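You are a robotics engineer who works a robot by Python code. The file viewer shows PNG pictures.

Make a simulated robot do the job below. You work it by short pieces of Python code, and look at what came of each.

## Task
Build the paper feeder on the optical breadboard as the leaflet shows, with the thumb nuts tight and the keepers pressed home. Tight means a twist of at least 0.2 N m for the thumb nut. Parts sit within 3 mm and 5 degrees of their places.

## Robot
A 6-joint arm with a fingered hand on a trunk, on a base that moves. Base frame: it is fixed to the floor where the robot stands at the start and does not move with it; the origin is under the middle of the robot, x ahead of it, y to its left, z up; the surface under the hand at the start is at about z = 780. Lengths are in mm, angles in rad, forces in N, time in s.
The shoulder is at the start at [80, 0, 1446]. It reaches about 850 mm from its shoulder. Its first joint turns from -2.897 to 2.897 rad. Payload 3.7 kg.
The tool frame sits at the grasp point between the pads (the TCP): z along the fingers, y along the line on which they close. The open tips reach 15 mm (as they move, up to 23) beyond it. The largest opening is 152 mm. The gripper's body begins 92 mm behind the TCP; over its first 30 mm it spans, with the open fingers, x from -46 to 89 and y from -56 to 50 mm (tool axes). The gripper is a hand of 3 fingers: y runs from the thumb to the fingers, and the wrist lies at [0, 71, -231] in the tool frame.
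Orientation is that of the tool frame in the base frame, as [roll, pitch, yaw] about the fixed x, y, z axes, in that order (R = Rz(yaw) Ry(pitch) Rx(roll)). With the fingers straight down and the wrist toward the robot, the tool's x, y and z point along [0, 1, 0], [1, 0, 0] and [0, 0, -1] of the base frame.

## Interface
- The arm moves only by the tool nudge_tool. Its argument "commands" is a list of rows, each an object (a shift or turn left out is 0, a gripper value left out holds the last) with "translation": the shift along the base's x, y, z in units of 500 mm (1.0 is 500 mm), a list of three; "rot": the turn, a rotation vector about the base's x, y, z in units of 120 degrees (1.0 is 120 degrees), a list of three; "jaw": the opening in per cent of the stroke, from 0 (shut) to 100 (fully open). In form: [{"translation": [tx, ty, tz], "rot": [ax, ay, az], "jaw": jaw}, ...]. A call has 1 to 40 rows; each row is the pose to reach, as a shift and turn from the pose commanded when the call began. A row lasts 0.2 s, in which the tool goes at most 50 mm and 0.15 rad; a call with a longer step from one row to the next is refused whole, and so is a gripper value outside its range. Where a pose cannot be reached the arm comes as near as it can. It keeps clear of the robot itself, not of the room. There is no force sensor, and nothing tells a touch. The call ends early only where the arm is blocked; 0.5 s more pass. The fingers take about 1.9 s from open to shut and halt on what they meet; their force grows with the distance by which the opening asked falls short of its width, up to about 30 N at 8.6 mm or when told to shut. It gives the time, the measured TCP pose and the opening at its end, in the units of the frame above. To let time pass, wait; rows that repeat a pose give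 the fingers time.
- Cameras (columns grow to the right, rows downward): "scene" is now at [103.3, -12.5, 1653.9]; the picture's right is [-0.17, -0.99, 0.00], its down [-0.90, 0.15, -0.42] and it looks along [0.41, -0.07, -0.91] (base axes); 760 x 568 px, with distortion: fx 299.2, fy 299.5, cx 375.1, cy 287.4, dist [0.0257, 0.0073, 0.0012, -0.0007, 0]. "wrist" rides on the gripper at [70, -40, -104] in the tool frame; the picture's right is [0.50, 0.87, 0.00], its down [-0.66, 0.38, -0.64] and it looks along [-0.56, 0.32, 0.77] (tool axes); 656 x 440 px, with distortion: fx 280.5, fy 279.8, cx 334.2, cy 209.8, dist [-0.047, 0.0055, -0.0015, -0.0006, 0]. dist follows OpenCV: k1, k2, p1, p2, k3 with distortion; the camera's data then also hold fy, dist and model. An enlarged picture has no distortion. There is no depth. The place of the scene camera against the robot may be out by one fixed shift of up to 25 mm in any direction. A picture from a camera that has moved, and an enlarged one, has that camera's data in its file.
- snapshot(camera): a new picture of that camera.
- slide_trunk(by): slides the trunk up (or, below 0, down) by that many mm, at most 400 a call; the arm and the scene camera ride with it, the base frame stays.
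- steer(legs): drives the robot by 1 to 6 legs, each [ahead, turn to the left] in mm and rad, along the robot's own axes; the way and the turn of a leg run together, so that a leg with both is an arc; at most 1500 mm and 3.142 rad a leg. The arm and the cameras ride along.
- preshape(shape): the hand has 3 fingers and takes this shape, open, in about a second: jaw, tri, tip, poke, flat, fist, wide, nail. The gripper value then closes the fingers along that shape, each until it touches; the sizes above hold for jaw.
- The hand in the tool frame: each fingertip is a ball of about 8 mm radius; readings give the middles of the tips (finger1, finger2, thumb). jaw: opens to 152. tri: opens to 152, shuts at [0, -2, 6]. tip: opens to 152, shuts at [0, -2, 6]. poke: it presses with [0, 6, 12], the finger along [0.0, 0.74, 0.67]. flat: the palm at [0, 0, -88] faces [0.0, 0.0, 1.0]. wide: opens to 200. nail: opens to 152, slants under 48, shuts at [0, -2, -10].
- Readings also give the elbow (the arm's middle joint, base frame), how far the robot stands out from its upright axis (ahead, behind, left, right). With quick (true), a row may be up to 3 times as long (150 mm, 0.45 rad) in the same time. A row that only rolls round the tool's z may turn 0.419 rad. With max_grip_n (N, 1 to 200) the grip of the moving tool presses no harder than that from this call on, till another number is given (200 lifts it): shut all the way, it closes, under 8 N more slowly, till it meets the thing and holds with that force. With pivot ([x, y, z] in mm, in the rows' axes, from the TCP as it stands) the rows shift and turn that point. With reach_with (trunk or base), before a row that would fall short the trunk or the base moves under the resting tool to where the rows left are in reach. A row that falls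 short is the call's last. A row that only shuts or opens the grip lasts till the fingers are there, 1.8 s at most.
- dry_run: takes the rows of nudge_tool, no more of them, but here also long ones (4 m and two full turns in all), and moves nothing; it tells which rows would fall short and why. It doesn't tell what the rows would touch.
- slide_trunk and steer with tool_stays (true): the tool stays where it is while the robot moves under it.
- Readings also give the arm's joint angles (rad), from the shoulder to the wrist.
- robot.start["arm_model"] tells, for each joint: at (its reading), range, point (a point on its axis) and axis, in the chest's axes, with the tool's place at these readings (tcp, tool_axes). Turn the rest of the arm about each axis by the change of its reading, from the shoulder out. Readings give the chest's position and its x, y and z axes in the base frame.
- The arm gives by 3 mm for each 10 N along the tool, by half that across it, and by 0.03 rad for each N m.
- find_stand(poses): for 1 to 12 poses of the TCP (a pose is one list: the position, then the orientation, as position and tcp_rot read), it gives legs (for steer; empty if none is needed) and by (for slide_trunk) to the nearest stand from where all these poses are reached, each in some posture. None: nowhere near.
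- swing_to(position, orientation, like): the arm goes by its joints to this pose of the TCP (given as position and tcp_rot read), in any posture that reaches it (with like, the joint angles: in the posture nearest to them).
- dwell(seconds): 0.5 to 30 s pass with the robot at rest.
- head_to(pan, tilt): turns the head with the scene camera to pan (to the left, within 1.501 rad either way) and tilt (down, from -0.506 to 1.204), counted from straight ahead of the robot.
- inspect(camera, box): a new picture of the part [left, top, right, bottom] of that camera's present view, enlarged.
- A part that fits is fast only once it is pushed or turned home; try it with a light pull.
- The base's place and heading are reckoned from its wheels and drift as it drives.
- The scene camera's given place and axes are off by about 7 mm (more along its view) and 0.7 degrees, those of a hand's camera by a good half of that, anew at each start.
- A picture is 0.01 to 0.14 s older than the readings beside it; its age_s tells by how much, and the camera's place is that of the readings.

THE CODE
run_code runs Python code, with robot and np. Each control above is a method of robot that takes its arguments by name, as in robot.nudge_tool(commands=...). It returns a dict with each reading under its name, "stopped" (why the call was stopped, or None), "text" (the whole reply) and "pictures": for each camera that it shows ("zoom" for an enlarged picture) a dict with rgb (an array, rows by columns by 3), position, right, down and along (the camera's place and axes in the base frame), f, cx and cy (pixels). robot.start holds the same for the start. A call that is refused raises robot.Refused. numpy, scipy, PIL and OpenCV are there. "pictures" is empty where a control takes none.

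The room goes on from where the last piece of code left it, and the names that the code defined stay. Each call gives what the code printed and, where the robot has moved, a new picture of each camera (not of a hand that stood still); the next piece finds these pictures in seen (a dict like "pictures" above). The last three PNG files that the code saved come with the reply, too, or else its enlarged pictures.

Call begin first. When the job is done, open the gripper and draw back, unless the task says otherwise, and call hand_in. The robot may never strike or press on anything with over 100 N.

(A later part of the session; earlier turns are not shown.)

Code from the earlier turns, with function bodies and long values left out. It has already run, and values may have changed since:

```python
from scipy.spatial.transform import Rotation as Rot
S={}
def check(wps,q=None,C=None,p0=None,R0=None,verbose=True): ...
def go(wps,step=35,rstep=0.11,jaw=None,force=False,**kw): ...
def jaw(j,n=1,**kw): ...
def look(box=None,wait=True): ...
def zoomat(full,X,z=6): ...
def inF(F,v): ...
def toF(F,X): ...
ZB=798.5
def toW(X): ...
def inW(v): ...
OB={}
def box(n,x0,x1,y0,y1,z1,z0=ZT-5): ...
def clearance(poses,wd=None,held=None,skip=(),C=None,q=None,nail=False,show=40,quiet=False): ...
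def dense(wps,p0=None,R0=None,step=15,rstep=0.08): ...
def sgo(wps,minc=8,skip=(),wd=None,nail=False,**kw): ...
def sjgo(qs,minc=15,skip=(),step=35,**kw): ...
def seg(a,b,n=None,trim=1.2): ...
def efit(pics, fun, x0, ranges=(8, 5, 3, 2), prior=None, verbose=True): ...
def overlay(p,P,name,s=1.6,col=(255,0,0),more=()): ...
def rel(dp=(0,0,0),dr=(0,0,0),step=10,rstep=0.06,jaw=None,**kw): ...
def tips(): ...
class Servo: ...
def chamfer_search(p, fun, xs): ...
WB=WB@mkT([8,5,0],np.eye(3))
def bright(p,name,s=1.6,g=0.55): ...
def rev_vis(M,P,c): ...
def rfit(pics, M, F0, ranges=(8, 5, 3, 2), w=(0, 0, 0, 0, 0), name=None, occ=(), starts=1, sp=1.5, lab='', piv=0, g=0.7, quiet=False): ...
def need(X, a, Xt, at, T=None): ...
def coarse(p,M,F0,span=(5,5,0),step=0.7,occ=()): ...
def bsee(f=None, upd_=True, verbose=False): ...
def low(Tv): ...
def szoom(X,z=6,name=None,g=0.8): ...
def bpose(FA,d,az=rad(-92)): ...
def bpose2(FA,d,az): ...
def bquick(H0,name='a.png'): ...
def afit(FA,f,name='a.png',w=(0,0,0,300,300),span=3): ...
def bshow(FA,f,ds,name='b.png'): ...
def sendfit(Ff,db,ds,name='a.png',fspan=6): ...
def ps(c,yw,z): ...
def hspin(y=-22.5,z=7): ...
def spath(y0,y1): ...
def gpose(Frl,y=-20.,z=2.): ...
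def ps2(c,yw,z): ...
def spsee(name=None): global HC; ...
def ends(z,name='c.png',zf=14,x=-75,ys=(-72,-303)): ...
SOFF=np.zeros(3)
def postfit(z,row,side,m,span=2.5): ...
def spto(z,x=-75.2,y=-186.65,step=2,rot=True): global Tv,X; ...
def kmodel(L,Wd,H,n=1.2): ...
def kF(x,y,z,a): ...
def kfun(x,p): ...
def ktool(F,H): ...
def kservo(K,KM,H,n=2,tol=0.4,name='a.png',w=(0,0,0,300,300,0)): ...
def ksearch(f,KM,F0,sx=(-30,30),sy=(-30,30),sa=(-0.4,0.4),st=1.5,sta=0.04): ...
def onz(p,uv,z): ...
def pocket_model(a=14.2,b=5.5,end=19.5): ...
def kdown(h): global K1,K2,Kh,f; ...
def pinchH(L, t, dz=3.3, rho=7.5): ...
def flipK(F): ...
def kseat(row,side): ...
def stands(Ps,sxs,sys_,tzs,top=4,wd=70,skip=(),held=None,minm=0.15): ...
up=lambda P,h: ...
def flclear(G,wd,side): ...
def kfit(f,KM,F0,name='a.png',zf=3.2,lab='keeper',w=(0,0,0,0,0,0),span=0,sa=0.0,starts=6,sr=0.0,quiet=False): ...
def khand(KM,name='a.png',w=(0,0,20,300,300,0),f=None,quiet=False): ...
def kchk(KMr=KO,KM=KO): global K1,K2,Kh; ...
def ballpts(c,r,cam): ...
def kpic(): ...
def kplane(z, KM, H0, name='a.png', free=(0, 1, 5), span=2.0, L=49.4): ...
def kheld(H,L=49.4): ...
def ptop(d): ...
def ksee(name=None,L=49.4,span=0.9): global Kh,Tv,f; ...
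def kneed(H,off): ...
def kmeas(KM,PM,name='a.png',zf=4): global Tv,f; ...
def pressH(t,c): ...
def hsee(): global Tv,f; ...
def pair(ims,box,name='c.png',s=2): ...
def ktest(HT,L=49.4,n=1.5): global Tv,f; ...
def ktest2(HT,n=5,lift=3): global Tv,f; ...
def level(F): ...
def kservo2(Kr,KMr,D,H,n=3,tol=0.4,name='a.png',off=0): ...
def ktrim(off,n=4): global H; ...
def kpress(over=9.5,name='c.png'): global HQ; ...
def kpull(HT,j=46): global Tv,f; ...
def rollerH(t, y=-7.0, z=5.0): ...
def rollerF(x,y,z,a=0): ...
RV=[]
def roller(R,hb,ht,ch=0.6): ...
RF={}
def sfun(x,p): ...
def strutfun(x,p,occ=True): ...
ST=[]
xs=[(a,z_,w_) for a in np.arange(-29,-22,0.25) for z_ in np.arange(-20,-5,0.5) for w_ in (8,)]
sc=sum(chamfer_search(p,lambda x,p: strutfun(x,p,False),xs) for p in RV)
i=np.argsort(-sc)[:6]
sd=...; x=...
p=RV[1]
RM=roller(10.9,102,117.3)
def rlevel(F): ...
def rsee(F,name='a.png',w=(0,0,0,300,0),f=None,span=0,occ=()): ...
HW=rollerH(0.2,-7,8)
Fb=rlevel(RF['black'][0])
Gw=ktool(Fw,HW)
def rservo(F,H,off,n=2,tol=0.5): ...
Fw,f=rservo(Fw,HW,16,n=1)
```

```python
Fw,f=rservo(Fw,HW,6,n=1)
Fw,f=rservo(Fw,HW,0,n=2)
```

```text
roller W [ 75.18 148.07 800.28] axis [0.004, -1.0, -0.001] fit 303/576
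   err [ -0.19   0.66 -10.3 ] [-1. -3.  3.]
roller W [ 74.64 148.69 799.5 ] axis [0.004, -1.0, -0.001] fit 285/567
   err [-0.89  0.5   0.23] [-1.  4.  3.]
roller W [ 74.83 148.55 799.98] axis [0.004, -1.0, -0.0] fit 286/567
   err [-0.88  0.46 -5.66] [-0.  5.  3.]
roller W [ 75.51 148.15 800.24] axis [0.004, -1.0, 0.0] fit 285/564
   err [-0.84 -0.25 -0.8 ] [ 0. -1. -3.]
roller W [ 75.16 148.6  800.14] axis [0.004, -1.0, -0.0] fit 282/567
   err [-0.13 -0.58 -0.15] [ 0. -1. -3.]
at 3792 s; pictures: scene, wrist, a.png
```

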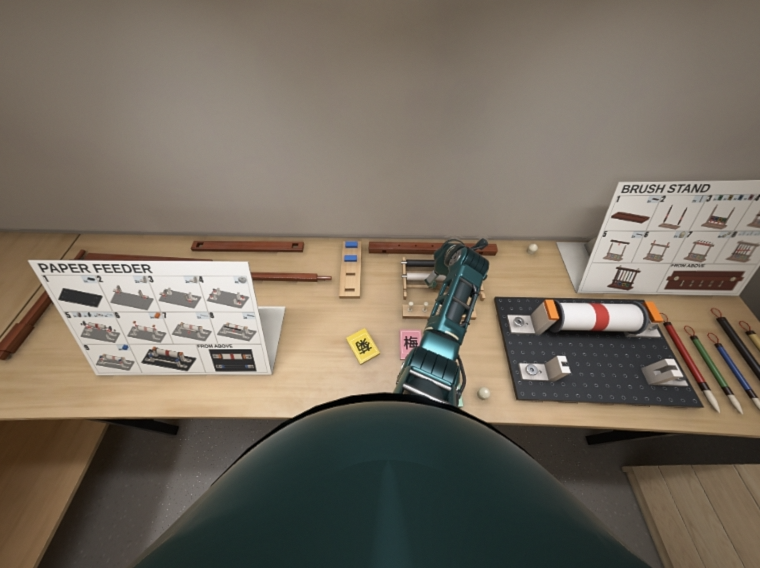

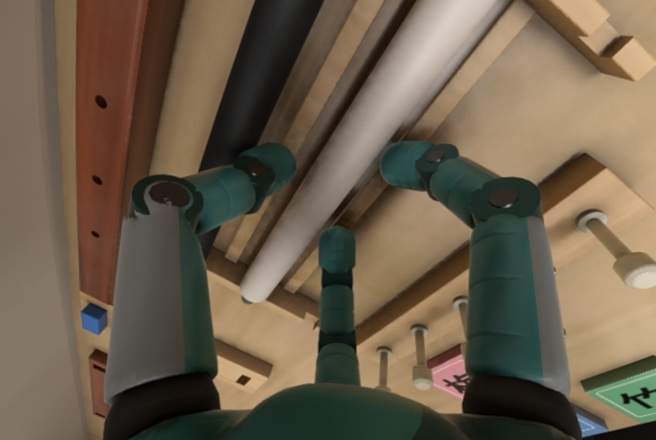

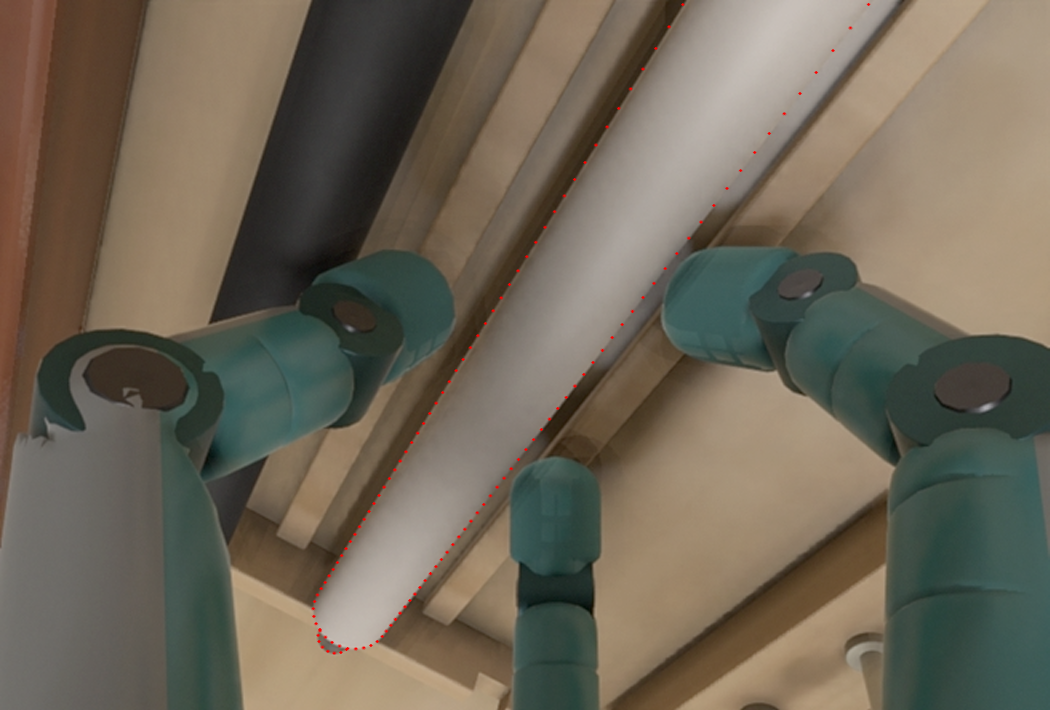

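```python
jaw(0,1,max_grip_n=7); tips()
F,f=rsee(Fw,span=2); HC=np.linalg.inv(f['Tt'])@F; print(HC[:3,3],HC[:3,2])
rel((0,0,12),step=2); tips()
F,f=rsee(look()['Tt']@HC,w=(0,0,0,0,0),span=1,name='b.png'); HC=np.linalg.inv(f['Tt'])@F; print(HC[:3,3],HC[:3,2])
Fb2,_=rsee(Fb,f=f,name=None,span=3)
```

```text
16.2 [[11.5, 6.0, 7.4], [-10.7, 6.1, 8.2], [-0.7, -28.7, 6.7]]
roller W [ 75.1  149.17 799.73] axis [0.002, -1.0, -0.0] fit 91/567
[ 0.1  -6.93  8.62] [ 1.    0.01 -0.  ]
16.7 [[6.9, 4.4, 6.2], [-7.0, 4.1, 6.3], [-0.7, -28.7, 6.7]]
roller W [ 75.62 156.44 809.02] axis [0.003, -1.0, 0.025] fit 94/573
[-7.47 -6.94 11.4 ] [ 1.   -0.   -0.03]
roller W [128.53 155.26 798.33] axis [0.004, -1.0, -0.001] fit 117/579
at 3798 s; pictures: scene, wrist, a.png, b.png
```

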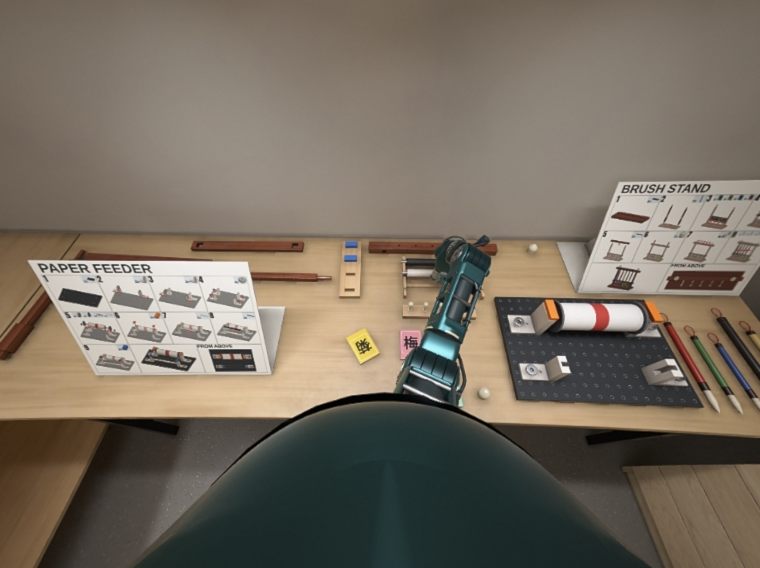

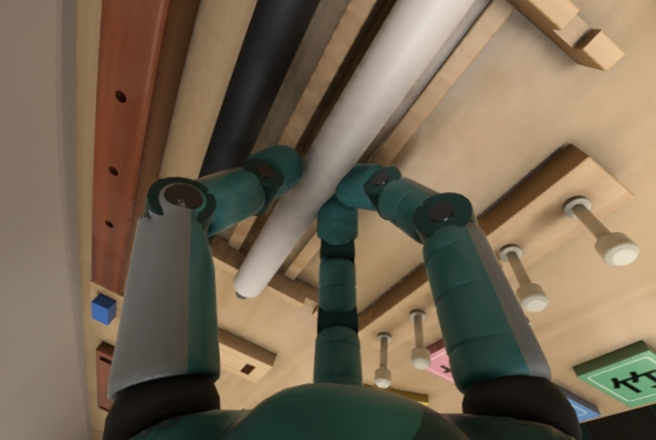

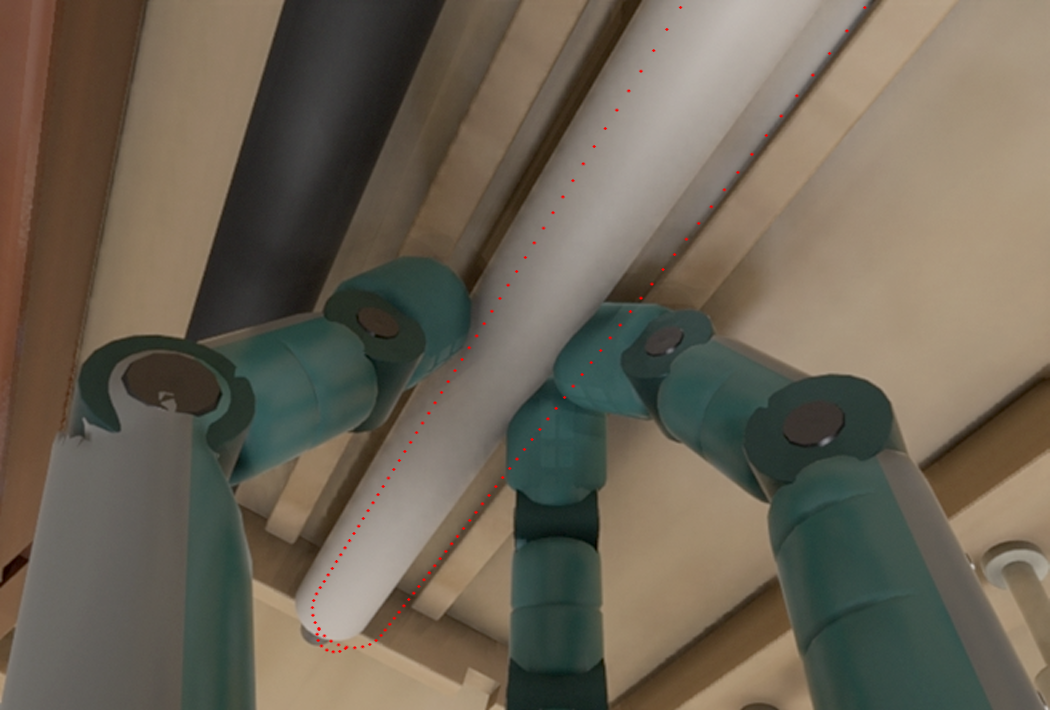

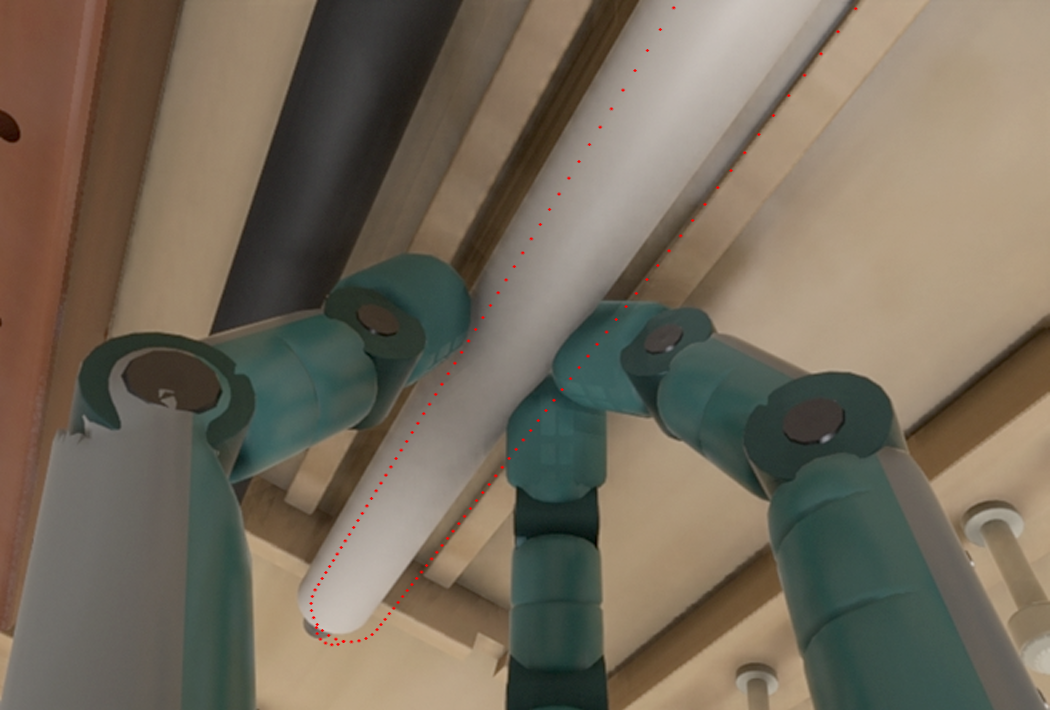

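```python
import inspect as _ins
f=look()
Hg=rollerH(0.2,-12.5,8)
F,f=rsee(f['Tt']@Hg,f=f,w=(0,0,0,0,0),span=6)
print(np.linalg.inv(f['Tt'])@F)
bright(f,'b.png')
p=szoom(F[:3,3]+SOFF,3,'c.png')
print(tips())
```

```text
roller W [ 80.41 149.41 811.47] axis [0.005, -1.0, 0.01] fit 251/564
[[  0.    -0.01   1.    -0.4 ]
 [ -0.98  -0.2   -0.   -12.1 ]
 [  0.2   -0.98  -0.01   9.93]
 [  0.     0.     0.     1.  ]]
16.7 [[6.9, 4.4, 6.2], [-7.0, 4.1, 6.3], [-0.7, -28.7, 6.7]]
None
at 3799 s; pictures: scene, wrist, a.png, b.png, c.png
```

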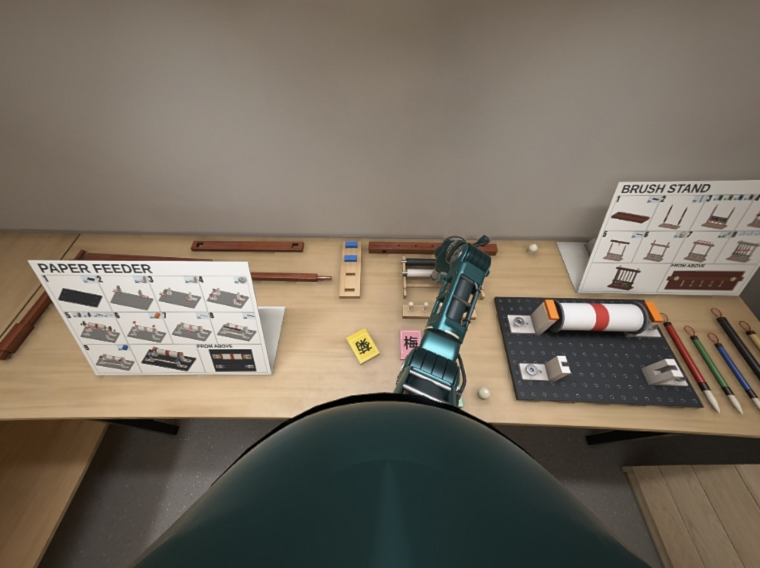

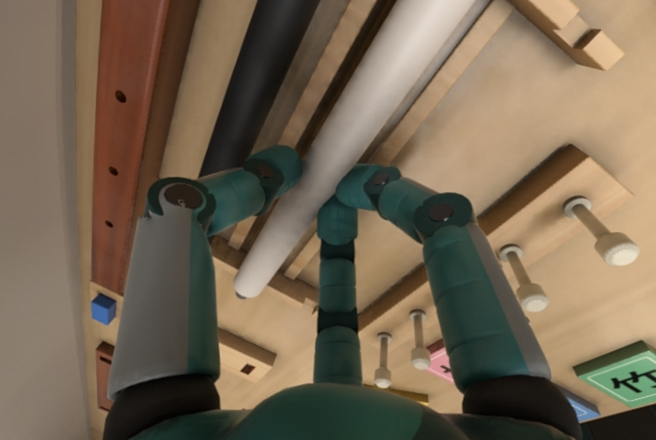

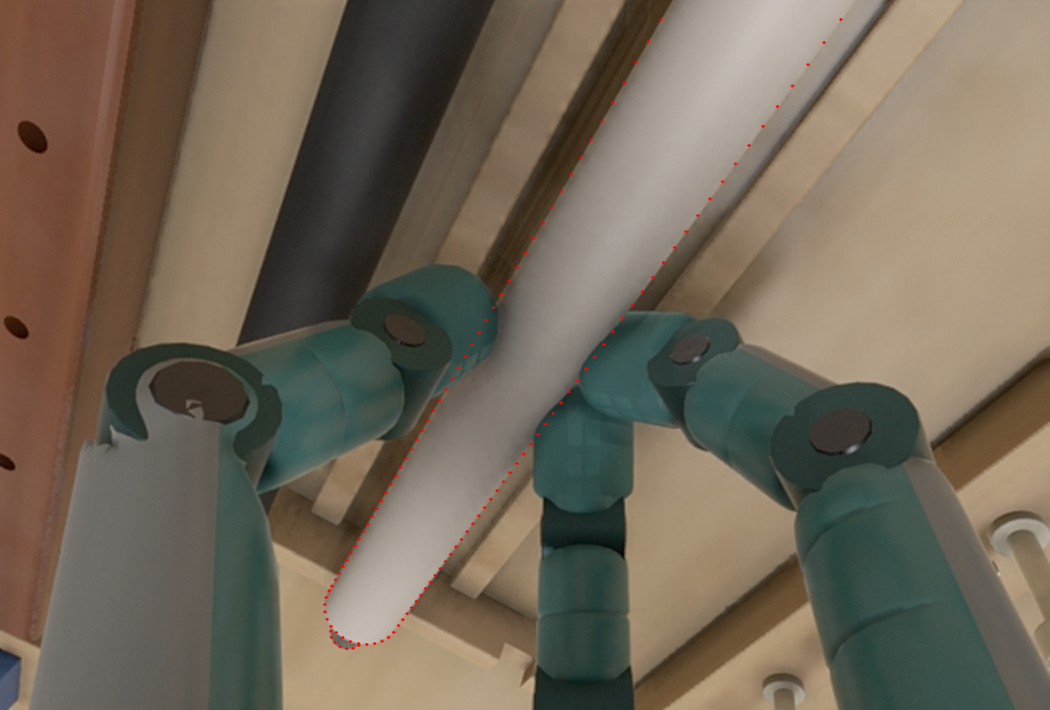

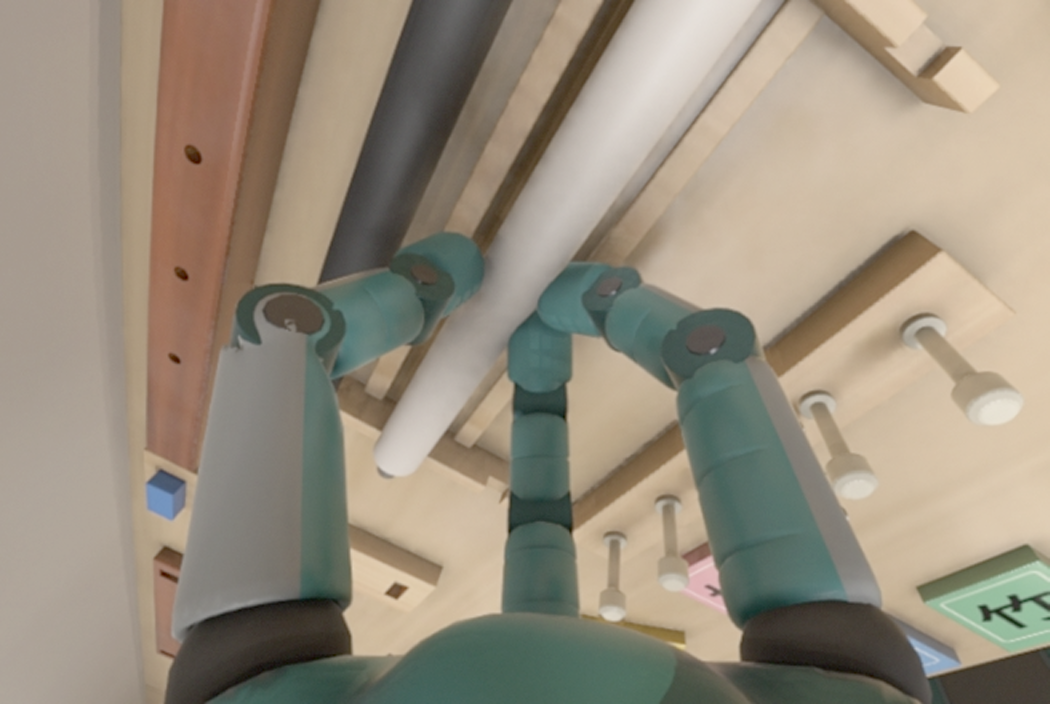

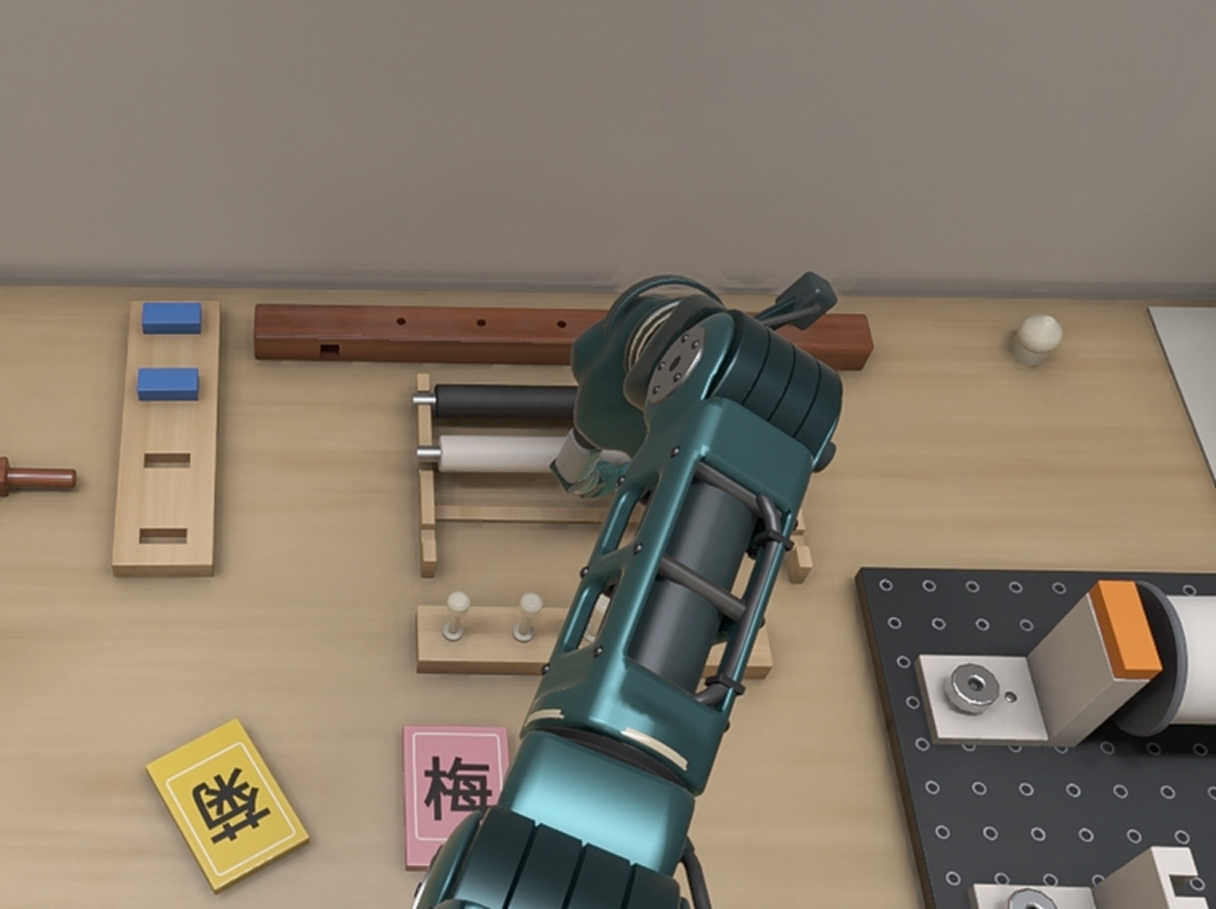

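```python
HC=np.linalg.inv(f['Tt'])@F
jaw(0,3,max_grip_n=11); print(tips())
robot.dwell(seconds=2)
f=look(); F,f=rsee(f['Tt']@HC,f=f,w=(0,0,0,0,0)); print(np.linalg.inv(f['Tt'])@F)
p=robot.inspect(camera='scene',box=[60,290,280,385])['pictures']['zoom']; bright(p,'b.png',g=1.0)
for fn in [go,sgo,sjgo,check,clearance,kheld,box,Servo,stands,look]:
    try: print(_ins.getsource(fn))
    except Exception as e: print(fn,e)
print({k:v for k,v in OB.items() if k in ('white','black','strut0','strut1')}); print(OB.keys())
```

```text
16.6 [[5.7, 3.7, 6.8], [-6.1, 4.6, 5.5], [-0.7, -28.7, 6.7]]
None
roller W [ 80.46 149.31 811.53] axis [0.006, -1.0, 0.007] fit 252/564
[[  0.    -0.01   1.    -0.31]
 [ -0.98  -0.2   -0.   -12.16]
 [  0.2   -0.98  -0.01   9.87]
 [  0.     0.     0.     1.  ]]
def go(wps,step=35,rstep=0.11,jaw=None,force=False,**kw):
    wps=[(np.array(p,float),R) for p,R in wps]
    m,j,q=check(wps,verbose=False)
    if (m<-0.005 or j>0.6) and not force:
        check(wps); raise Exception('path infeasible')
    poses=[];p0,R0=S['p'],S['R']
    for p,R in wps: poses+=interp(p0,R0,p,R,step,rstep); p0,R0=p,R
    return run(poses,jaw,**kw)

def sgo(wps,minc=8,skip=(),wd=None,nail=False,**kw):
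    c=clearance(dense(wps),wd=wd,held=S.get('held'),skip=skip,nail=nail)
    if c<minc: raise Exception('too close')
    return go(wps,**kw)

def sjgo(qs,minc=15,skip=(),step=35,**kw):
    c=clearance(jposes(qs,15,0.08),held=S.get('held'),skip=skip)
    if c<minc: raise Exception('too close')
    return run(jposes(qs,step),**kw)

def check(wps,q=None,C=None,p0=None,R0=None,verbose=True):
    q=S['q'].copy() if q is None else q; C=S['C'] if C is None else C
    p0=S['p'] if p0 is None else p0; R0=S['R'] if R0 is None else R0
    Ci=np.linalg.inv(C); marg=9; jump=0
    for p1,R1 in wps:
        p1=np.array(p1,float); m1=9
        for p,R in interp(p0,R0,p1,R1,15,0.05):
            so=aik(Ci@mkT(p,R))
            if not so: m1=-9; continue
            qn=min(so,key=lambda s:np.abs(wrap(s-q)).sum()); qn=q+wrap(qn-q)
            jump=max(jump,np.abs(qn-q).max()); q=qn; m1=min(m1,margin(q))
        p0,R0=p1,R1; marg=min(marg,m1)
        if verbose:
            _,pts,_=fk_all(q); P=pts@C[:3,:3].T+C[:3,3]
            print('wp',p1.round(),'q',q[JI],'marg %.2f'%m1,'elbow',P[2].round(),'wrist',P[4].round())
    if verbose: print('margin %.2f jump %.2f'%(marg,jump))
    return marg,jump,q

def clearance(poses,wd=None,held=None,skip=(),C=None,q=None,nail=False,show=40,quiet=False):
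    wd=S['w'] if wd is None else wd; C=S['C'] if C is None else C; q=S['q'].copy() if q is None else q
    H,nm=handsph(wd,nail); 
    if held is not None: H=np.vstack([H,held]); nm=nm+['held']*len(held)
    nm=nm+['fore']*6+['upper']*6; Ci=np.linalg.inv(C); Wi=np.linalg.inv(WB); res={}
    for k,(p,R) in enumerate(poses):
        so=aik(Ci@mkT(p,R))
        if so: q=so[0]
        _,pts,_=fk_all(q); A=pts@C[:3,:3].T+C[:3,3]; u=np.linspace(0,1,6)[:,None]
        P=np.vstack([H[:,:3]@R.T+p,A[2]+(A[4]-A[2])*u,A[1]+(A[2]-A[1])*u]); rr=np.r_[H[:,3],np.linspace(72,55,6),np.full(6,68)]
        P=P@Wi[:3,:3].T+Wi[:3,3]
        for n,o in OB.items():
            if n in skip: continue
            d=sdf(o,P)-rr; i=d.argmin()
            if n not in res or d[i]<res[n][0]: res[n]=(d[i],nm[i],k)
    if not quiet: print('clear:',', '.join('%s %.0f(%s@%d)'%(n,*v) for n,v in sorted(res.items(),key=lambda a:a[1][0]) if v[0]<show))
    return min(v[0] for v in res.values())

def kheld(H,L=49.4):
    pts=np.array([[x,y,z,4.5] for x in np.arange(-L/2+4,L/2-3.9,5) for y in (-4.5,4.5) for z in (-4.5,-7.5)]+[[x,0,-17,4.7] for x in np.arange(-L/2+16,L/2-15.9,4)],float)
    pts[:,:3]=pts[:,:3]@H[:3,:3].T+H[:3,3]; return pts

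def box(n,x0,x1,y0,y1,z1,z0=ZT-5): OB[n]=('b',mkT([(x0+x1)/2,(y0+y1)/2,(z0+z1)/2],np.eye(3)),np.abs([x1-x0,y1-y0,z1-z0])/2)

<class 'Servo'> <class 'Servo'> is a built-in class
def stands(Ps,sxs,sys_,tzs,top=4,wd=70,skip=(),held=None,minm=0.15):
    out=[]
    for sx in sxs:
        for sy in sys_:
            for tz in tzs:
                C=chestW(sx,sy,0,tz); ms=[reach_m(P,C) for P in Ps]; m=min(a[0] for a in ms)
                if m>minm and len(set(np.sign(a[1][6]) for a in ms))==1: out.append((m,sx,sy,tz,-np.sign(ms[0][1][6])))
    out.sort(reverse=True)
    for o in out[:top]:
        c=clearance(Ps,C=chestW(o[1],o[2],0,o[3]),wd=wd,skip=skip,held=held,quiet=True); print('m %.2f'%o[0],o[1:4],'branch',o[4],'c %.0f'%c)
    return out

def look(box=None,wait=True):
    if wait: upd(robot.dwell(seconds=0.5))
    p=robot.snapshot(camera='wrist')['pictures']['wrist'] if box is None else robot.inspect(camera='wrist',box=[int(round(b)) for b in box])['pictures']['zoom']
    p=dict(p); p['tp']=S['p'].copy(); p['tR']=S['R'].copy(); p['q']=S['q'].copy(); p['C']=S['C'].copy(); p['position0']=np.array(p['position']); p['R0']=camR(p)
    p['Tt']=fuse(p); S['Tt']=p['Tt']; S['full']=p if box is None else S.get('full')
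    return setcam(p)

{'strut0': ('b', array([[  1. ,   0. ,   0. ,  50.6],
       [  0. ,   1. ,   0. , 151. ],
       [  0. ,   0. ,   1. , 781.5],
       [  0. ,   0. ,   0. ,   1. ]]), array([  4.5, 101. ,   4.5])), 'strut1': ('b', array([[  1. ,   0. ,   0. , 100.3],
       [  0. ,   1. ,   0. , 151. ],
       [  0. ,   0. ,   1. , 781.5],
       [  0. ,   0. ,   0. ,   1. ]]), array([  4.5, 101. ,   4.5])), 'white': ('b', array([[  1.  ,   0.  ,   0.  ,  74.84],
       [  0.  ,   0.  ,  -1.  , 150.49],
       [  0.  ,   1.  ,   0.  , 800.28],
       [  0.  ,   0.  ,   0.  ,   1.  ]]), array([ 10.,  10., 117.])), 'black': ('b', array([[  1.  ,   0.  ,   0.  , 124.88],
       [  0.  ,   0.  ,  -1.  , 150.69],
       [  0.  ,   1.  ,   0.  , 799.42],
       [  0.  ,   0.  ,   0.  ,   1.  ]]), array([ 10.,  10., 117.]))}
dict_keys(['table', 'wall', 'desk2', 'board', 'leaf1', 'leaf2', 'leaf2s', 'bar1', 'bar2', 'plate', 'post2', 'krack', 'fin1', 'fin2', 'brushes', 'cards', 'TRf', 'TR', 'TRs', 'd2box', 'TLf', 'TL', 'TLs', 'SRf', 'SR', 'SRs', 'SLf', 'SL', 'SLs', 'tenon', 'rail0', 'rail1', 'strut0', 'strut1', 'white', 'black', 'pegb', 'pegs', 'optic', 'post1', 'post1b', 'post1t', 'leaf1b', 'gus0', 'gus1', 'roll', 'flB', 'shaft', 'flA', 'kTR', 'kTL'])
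at 3803 s; pictures: scene, wrist, a.png, b.png
```

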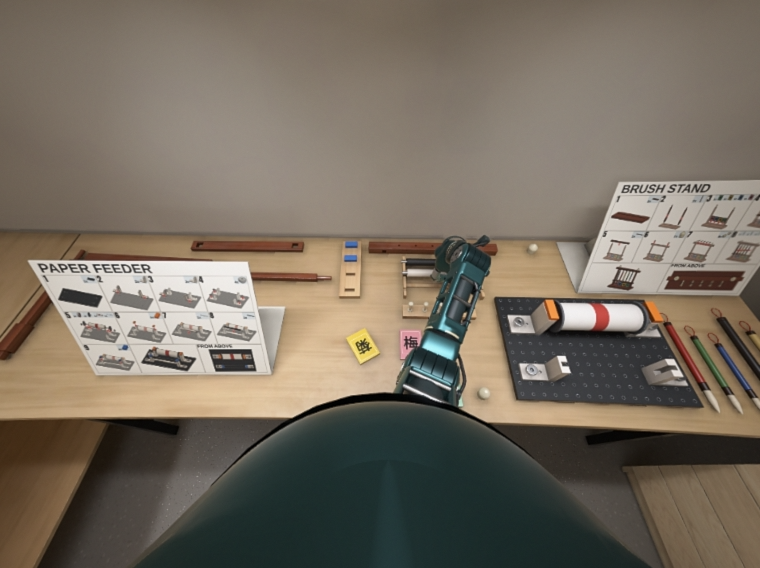

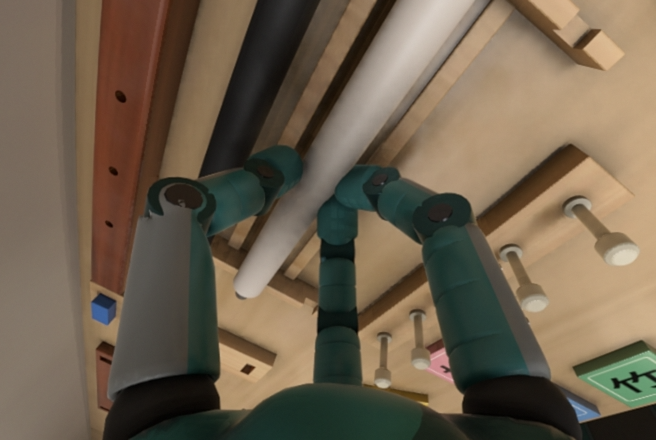

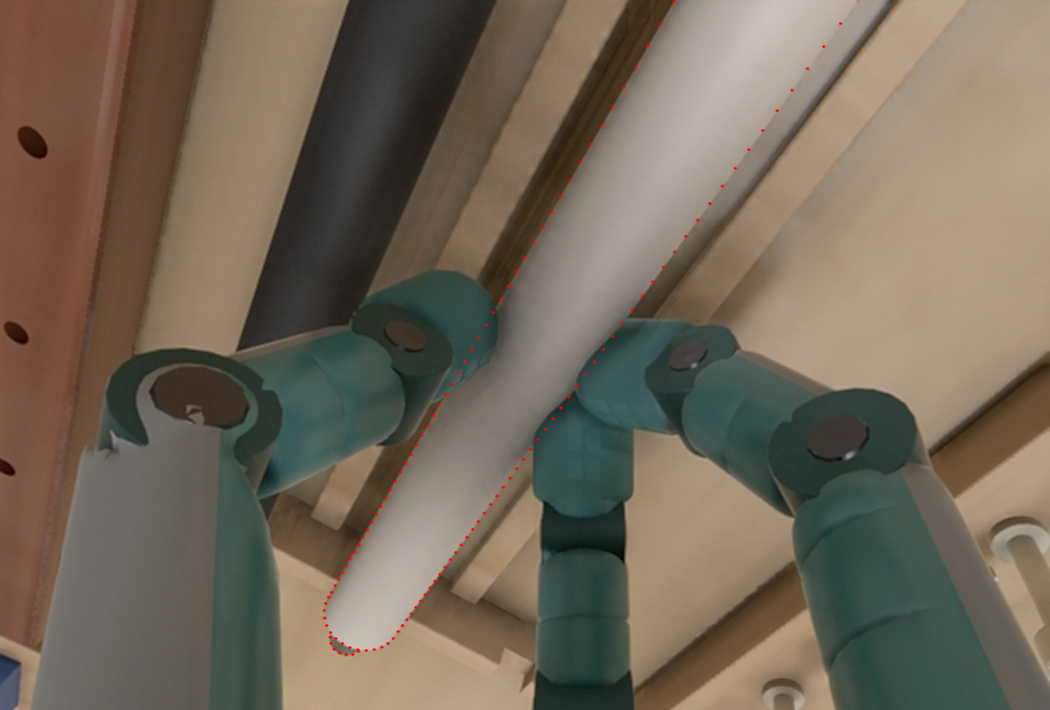

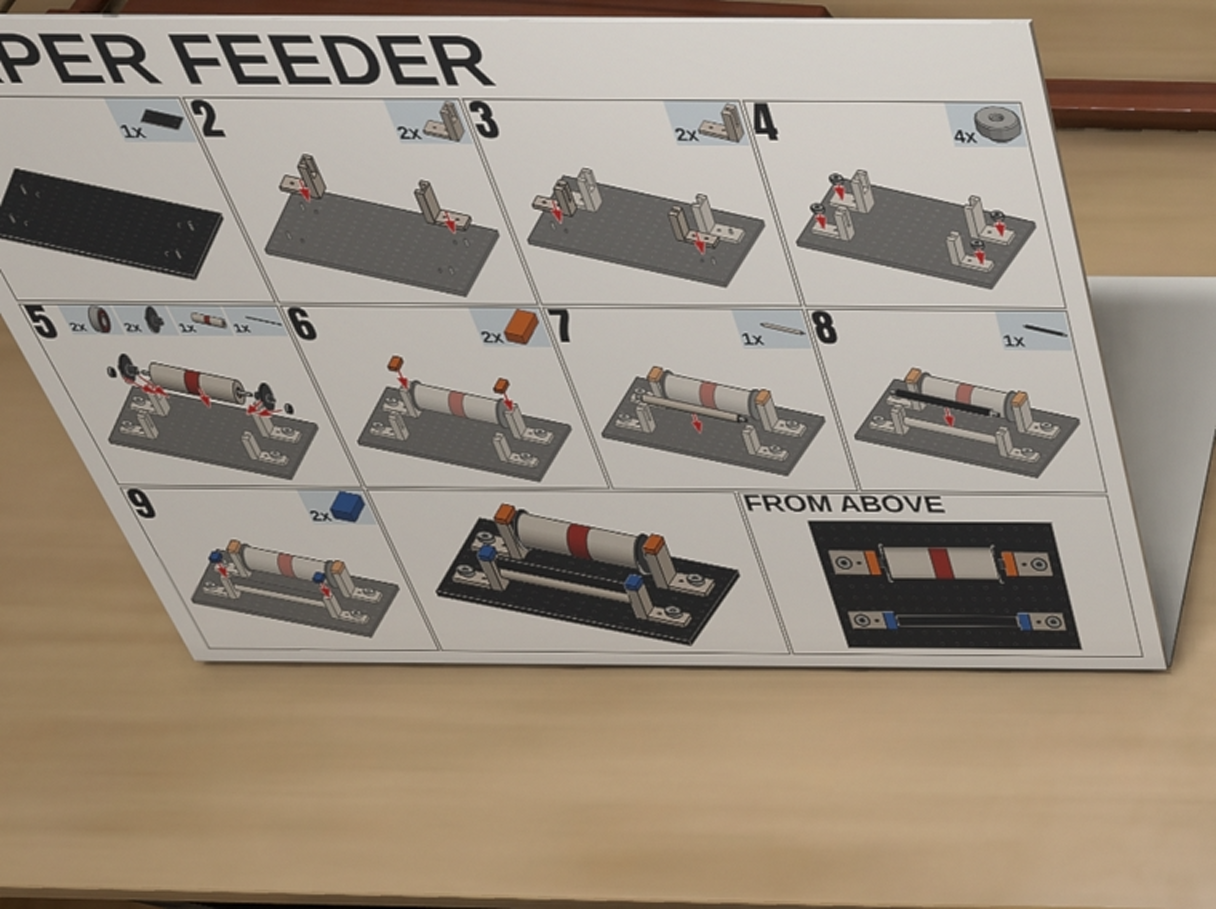

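```python
HC=np.linalg.inv(f['Tt'])@F
def rheld(H):
    pts=np.array([[0,0,z,10.9] for z in np.arange(-96,96.1,8)]+[[0,0,z,5] for z in (-112.5,-107,107,112.5)],float)
    pts[:,:3]=pts[:,:3]@H[:3,:3].T+H[:3,3]; return pts
S['held']=rheld(HC)
OB.pop('white',None)
for k in ('strut0','strut1','black','rail0','rail1'):
    t,M,h=OB[k]; M=M.copy(); M[0,3]+=5; OB[k]=(t,M,h)
def rtool(x,y,z,H=None,a=0):
    T=rollerF(x,y,z,a)@np.linalg.inv(HC if H is None else H); return (T[:3,3],T[:3,:3])
wps=[rtool(80.4,149.4,850),rtool(60,149.4,900),rtool(-200,100,905),rtool(-200,-187.5,905)]
check(wps); clearance(dense(wps),held=S['held'],show=70)
wp2=[rtool(-200,-187.5,ZB+30)]
check(wps+wp2); clearance([wp2[0]],held=S['held'],wd=60,show=70)
```

```text
wp [ 684. -290.  857.] q [ 0.43  0.49  1.35  0.38 -1.01  2.67] marg 0.33 elbow [ 342. -152. 1035.] wrist [ 570. -280. 1069.]
wp [ 664. -288.  907.] q [ 0.45  0.47  1.58  0.36 -1.22  2.74] marg 0.26 elbow [ 335. -152. 1031.] wrist [ 549. -278. 1119.]
wp [ 400. -311.  912.] q [ 1.06  0.03  2.25  0.75 -1.68  2.43] marg 0.27 elbow [194. -99. 980.] wrist [ 286. -300. 1124.]
wp [ 371. -597.  912.] q [ 1.34  0.81  0.95  0.86 -1.5   1.88] marg 0.30 elbow [ 216. -326. 1109.] wrist [ 256. -586. 1124.]
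margin 0.26 jump 0.12
clear: rail0 14(held@0), rail1 15(held@0), SL 25(held@29), SR 26(held@44), strut0 31(f10@0), black 31(held@0), table 31(held@0), strut1 32(held@0), pegs 55(held@12), kTL 65(held@18), pegb 67(f21@0), flA 67(th1@37), TL 68(held@18)
wp [ 684. -290.  857.] q [ 0.43  0.49  1.35  0.38 -1.01  2.67] marg 0.33 elbow [ 342. -152. 1035.] wrist [ 570. -280. 1069.]
wp [ 664. -288.  907.] q [ 0.45  0.47  1.58  0.36 -1.22  2.74] marg 0.26 elbow [ 335. -152. 1031.] wrist [ 549. -278. 1119.]
wp [ 400. -311.  912.] q [ 1.06  0.03  2.25  0.75 -1.68  2.43] marg 0.27 elbow [194. -99. 980.] wrist [ 286. -300. 1124.]
wp [ 371. -597.  912.] q [ 1.34  0.81  0.95  0.86 -1.5   1.88] marg 0.30 elbow [ 216. -326. 1109.] wrist [ 256. -586. 1124.]
wp [ 371. -597.  836.] q [ 1.34  0.86  0.55  0.91 -1.28  1.61] marg 0.51 elbow [ 218. -336. 1124.] wrist [ 256. -586. 1048.]
margin 0.26 jump 0.12
clear: SR -12(held@0), SL -12(held@0), SLf 18(held@0), SRf 18(held@0), board 19(held@0), SRs 32(held@0), SLs 32(held@0), table 36(held@0), roll 48(th2@0), shaft 70(th1@0)
at 3803 s; pictures: none, as the robot has not moved
```

```python
sgo(wps[:2],step=12,rstep=0.04)
f=look(); F,f=rsee(f['Tt']@HC,f=f,w=(0,0,0,0,0)); H2=np.linalg.inv(f['Tt'])@F; print(H2)
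assert np.abs(H2[:3,3]-HC[:3,3]).max()<2
sgo(wps[2:],step=20,rstep=0.05)
Tv,f=bsee(); F,f=rsee(f['Tt']@HC,f=f,w=(0,0,0,0,0)); H2=np.linalg.inv(f['Tt'])@F; print(H2)
Fv=Tv@H2; print('by board',toW(Fv[:3,3]),WB[:3,:3].T@Fv[:3,2]); print(tips())
```

```text
clear: rail0 14(held@0), rail1 15(held@0), strut0 31(f10@0), black 31(held@0), table 31(held@0), strut1 32(held@0)
roller W [ 60.1  149.13 899.26] axis [-0.003, -1.0, -0.005] fit 238/567
[[  0.    -0.     1.    -0.81]
 [ -0.98  -0.2    0.   -11.89]
 [  0.2   -0.98  -0.    10.82]
 [  0.     0.     0.     1.  ]]
clear: SL 25(held@22), SR 26(held@37)
roller W [-201.15 -190.12  902.21] axis [-0.004, -1.0, 0.016] fit 230/564
[[  0.    -0.02   1.    -0.83]
 [ -0.98  -0.2    0.   -12.09]
 [  0.2   -0.98  -0.02  10.54]
 [  0.     0.     0.     1.  ]]
by board [-200.7  -186.06  903.04] [-0.   -1.    0.02]
16.5 [[5.7, 3.7, 6.8], [-5.9, 2.8, 5.0], [-0.7, -28.7, 6.7]]
None
at 3813 s; pictures: scene, wrist, a.png
```

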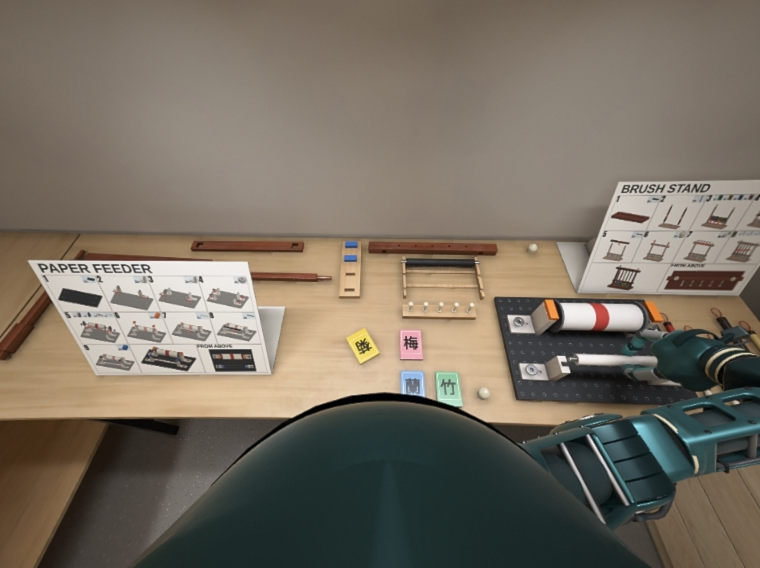

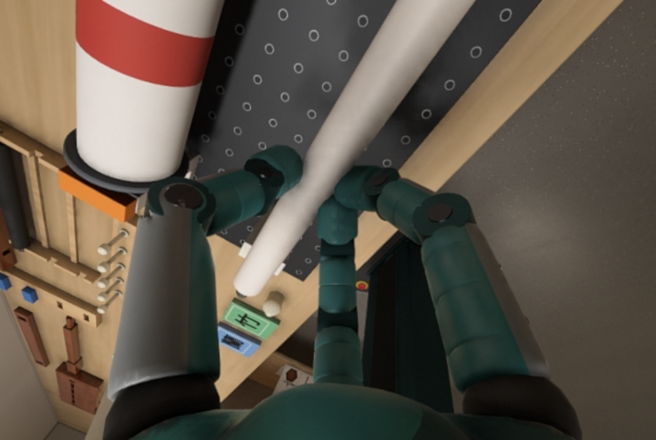

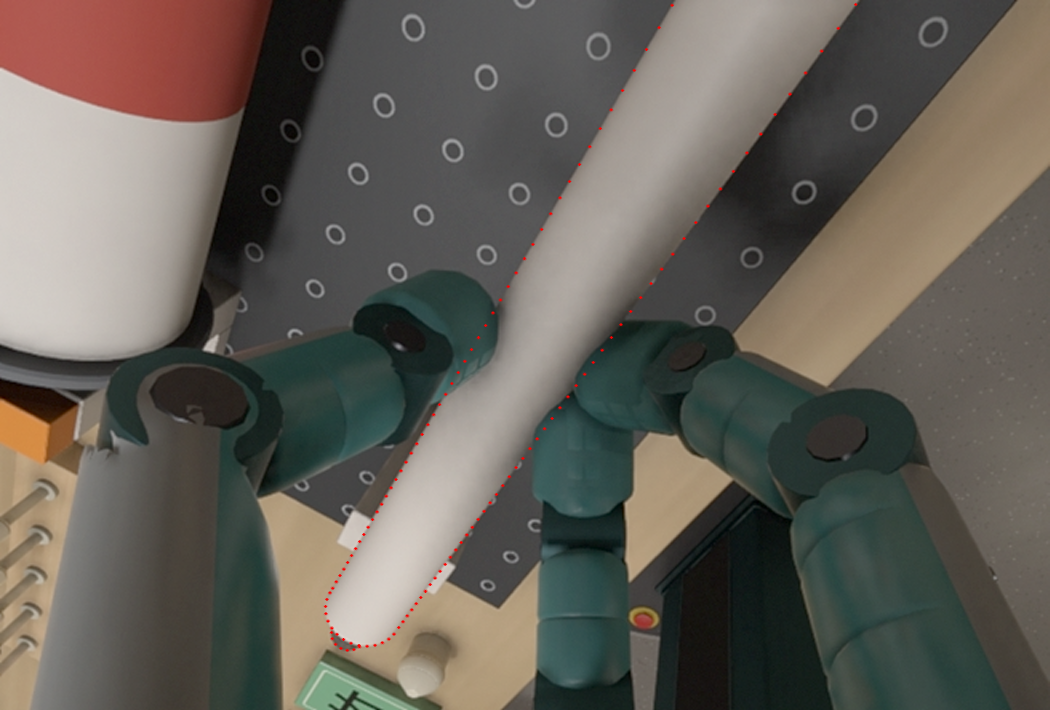

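```python
def rsv(H=None,name='a.png',w=(0,0,0,0,0)):
    H=HC if H is None else H
    Tv,f=bsee(); F,f=rsee(f['Tt']@H,f=f,w=w,name=name); H2=np.linalg.inv(f['Tt'])@F; Fv=Tv@H2
    a=WB[:3,:3].T@Fv[:3,2]; print(' by board',toW(Fv[:3,3]),'axis',np.round(a*1000).tolist(),'inhand',H2[:3,3].round(2).tolist(),(H2[:3,2]*1000).round().tolist())
    return Fv,Tv,H2,f
def rneed(Fv,Tv,X,lev=1.0):
    a=Fv[:3,2]; at=WB[:3,:3]@[0,-1.,0]
    if lev<1: at=at+(1-lev)*a[2]*np.array([0,0,1.]); at/=np.linalg.norm(at)
    return need(Fv[:3,3],a,inW(X),at,T=Tv)
Fv,Tv,H2,f=rsv()
print('cam W',toW(f['position']))
dp,dr=rneed(Fv,Tv,[-200,-187.5,ZB+82],0.5); print(dp,dr)
rel(dp,dr,step=6)
Fv,Tv,H2,f=rsv()
z=szoom(inW([-200,-80,ZB+70])+SOFF,14,'b.png'); z2=szoom(inW([-200,-187,ZB+70])+SOFF,4,'c.png'); print(toW(z['position']))
```

```text
roller W [-201.09 -189.37  902.74] axis [-0.004, -1.0, 0.016] fit 227/564
 by board [-200.65 -185.94  903.08] axis [-4.0, -1000.0, 15.0] inhand [-0.76, -12.1, 10.51] [1000.0, 0.0, -17.0]
cam W [-193.47 -262.91 1023.49]
[  0.48  -1.74 -22.58] [ 0.01 -0.    0.  ]
roller W [-199.37 -189.46  880.07] axis [0.004, -1.0, 0.002] fit 247/564
 by board [-199.65 -185.87  879.87] axis [5.0, -1000.0, 1.0] inhand [-0.4, -12.11, 10.47] [1000.0, 0.0, -13.0]
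[-426.62  331.77 1528.07]
at 3815 s; pictures: scene, wrist, a.png, b.png, c.png
```

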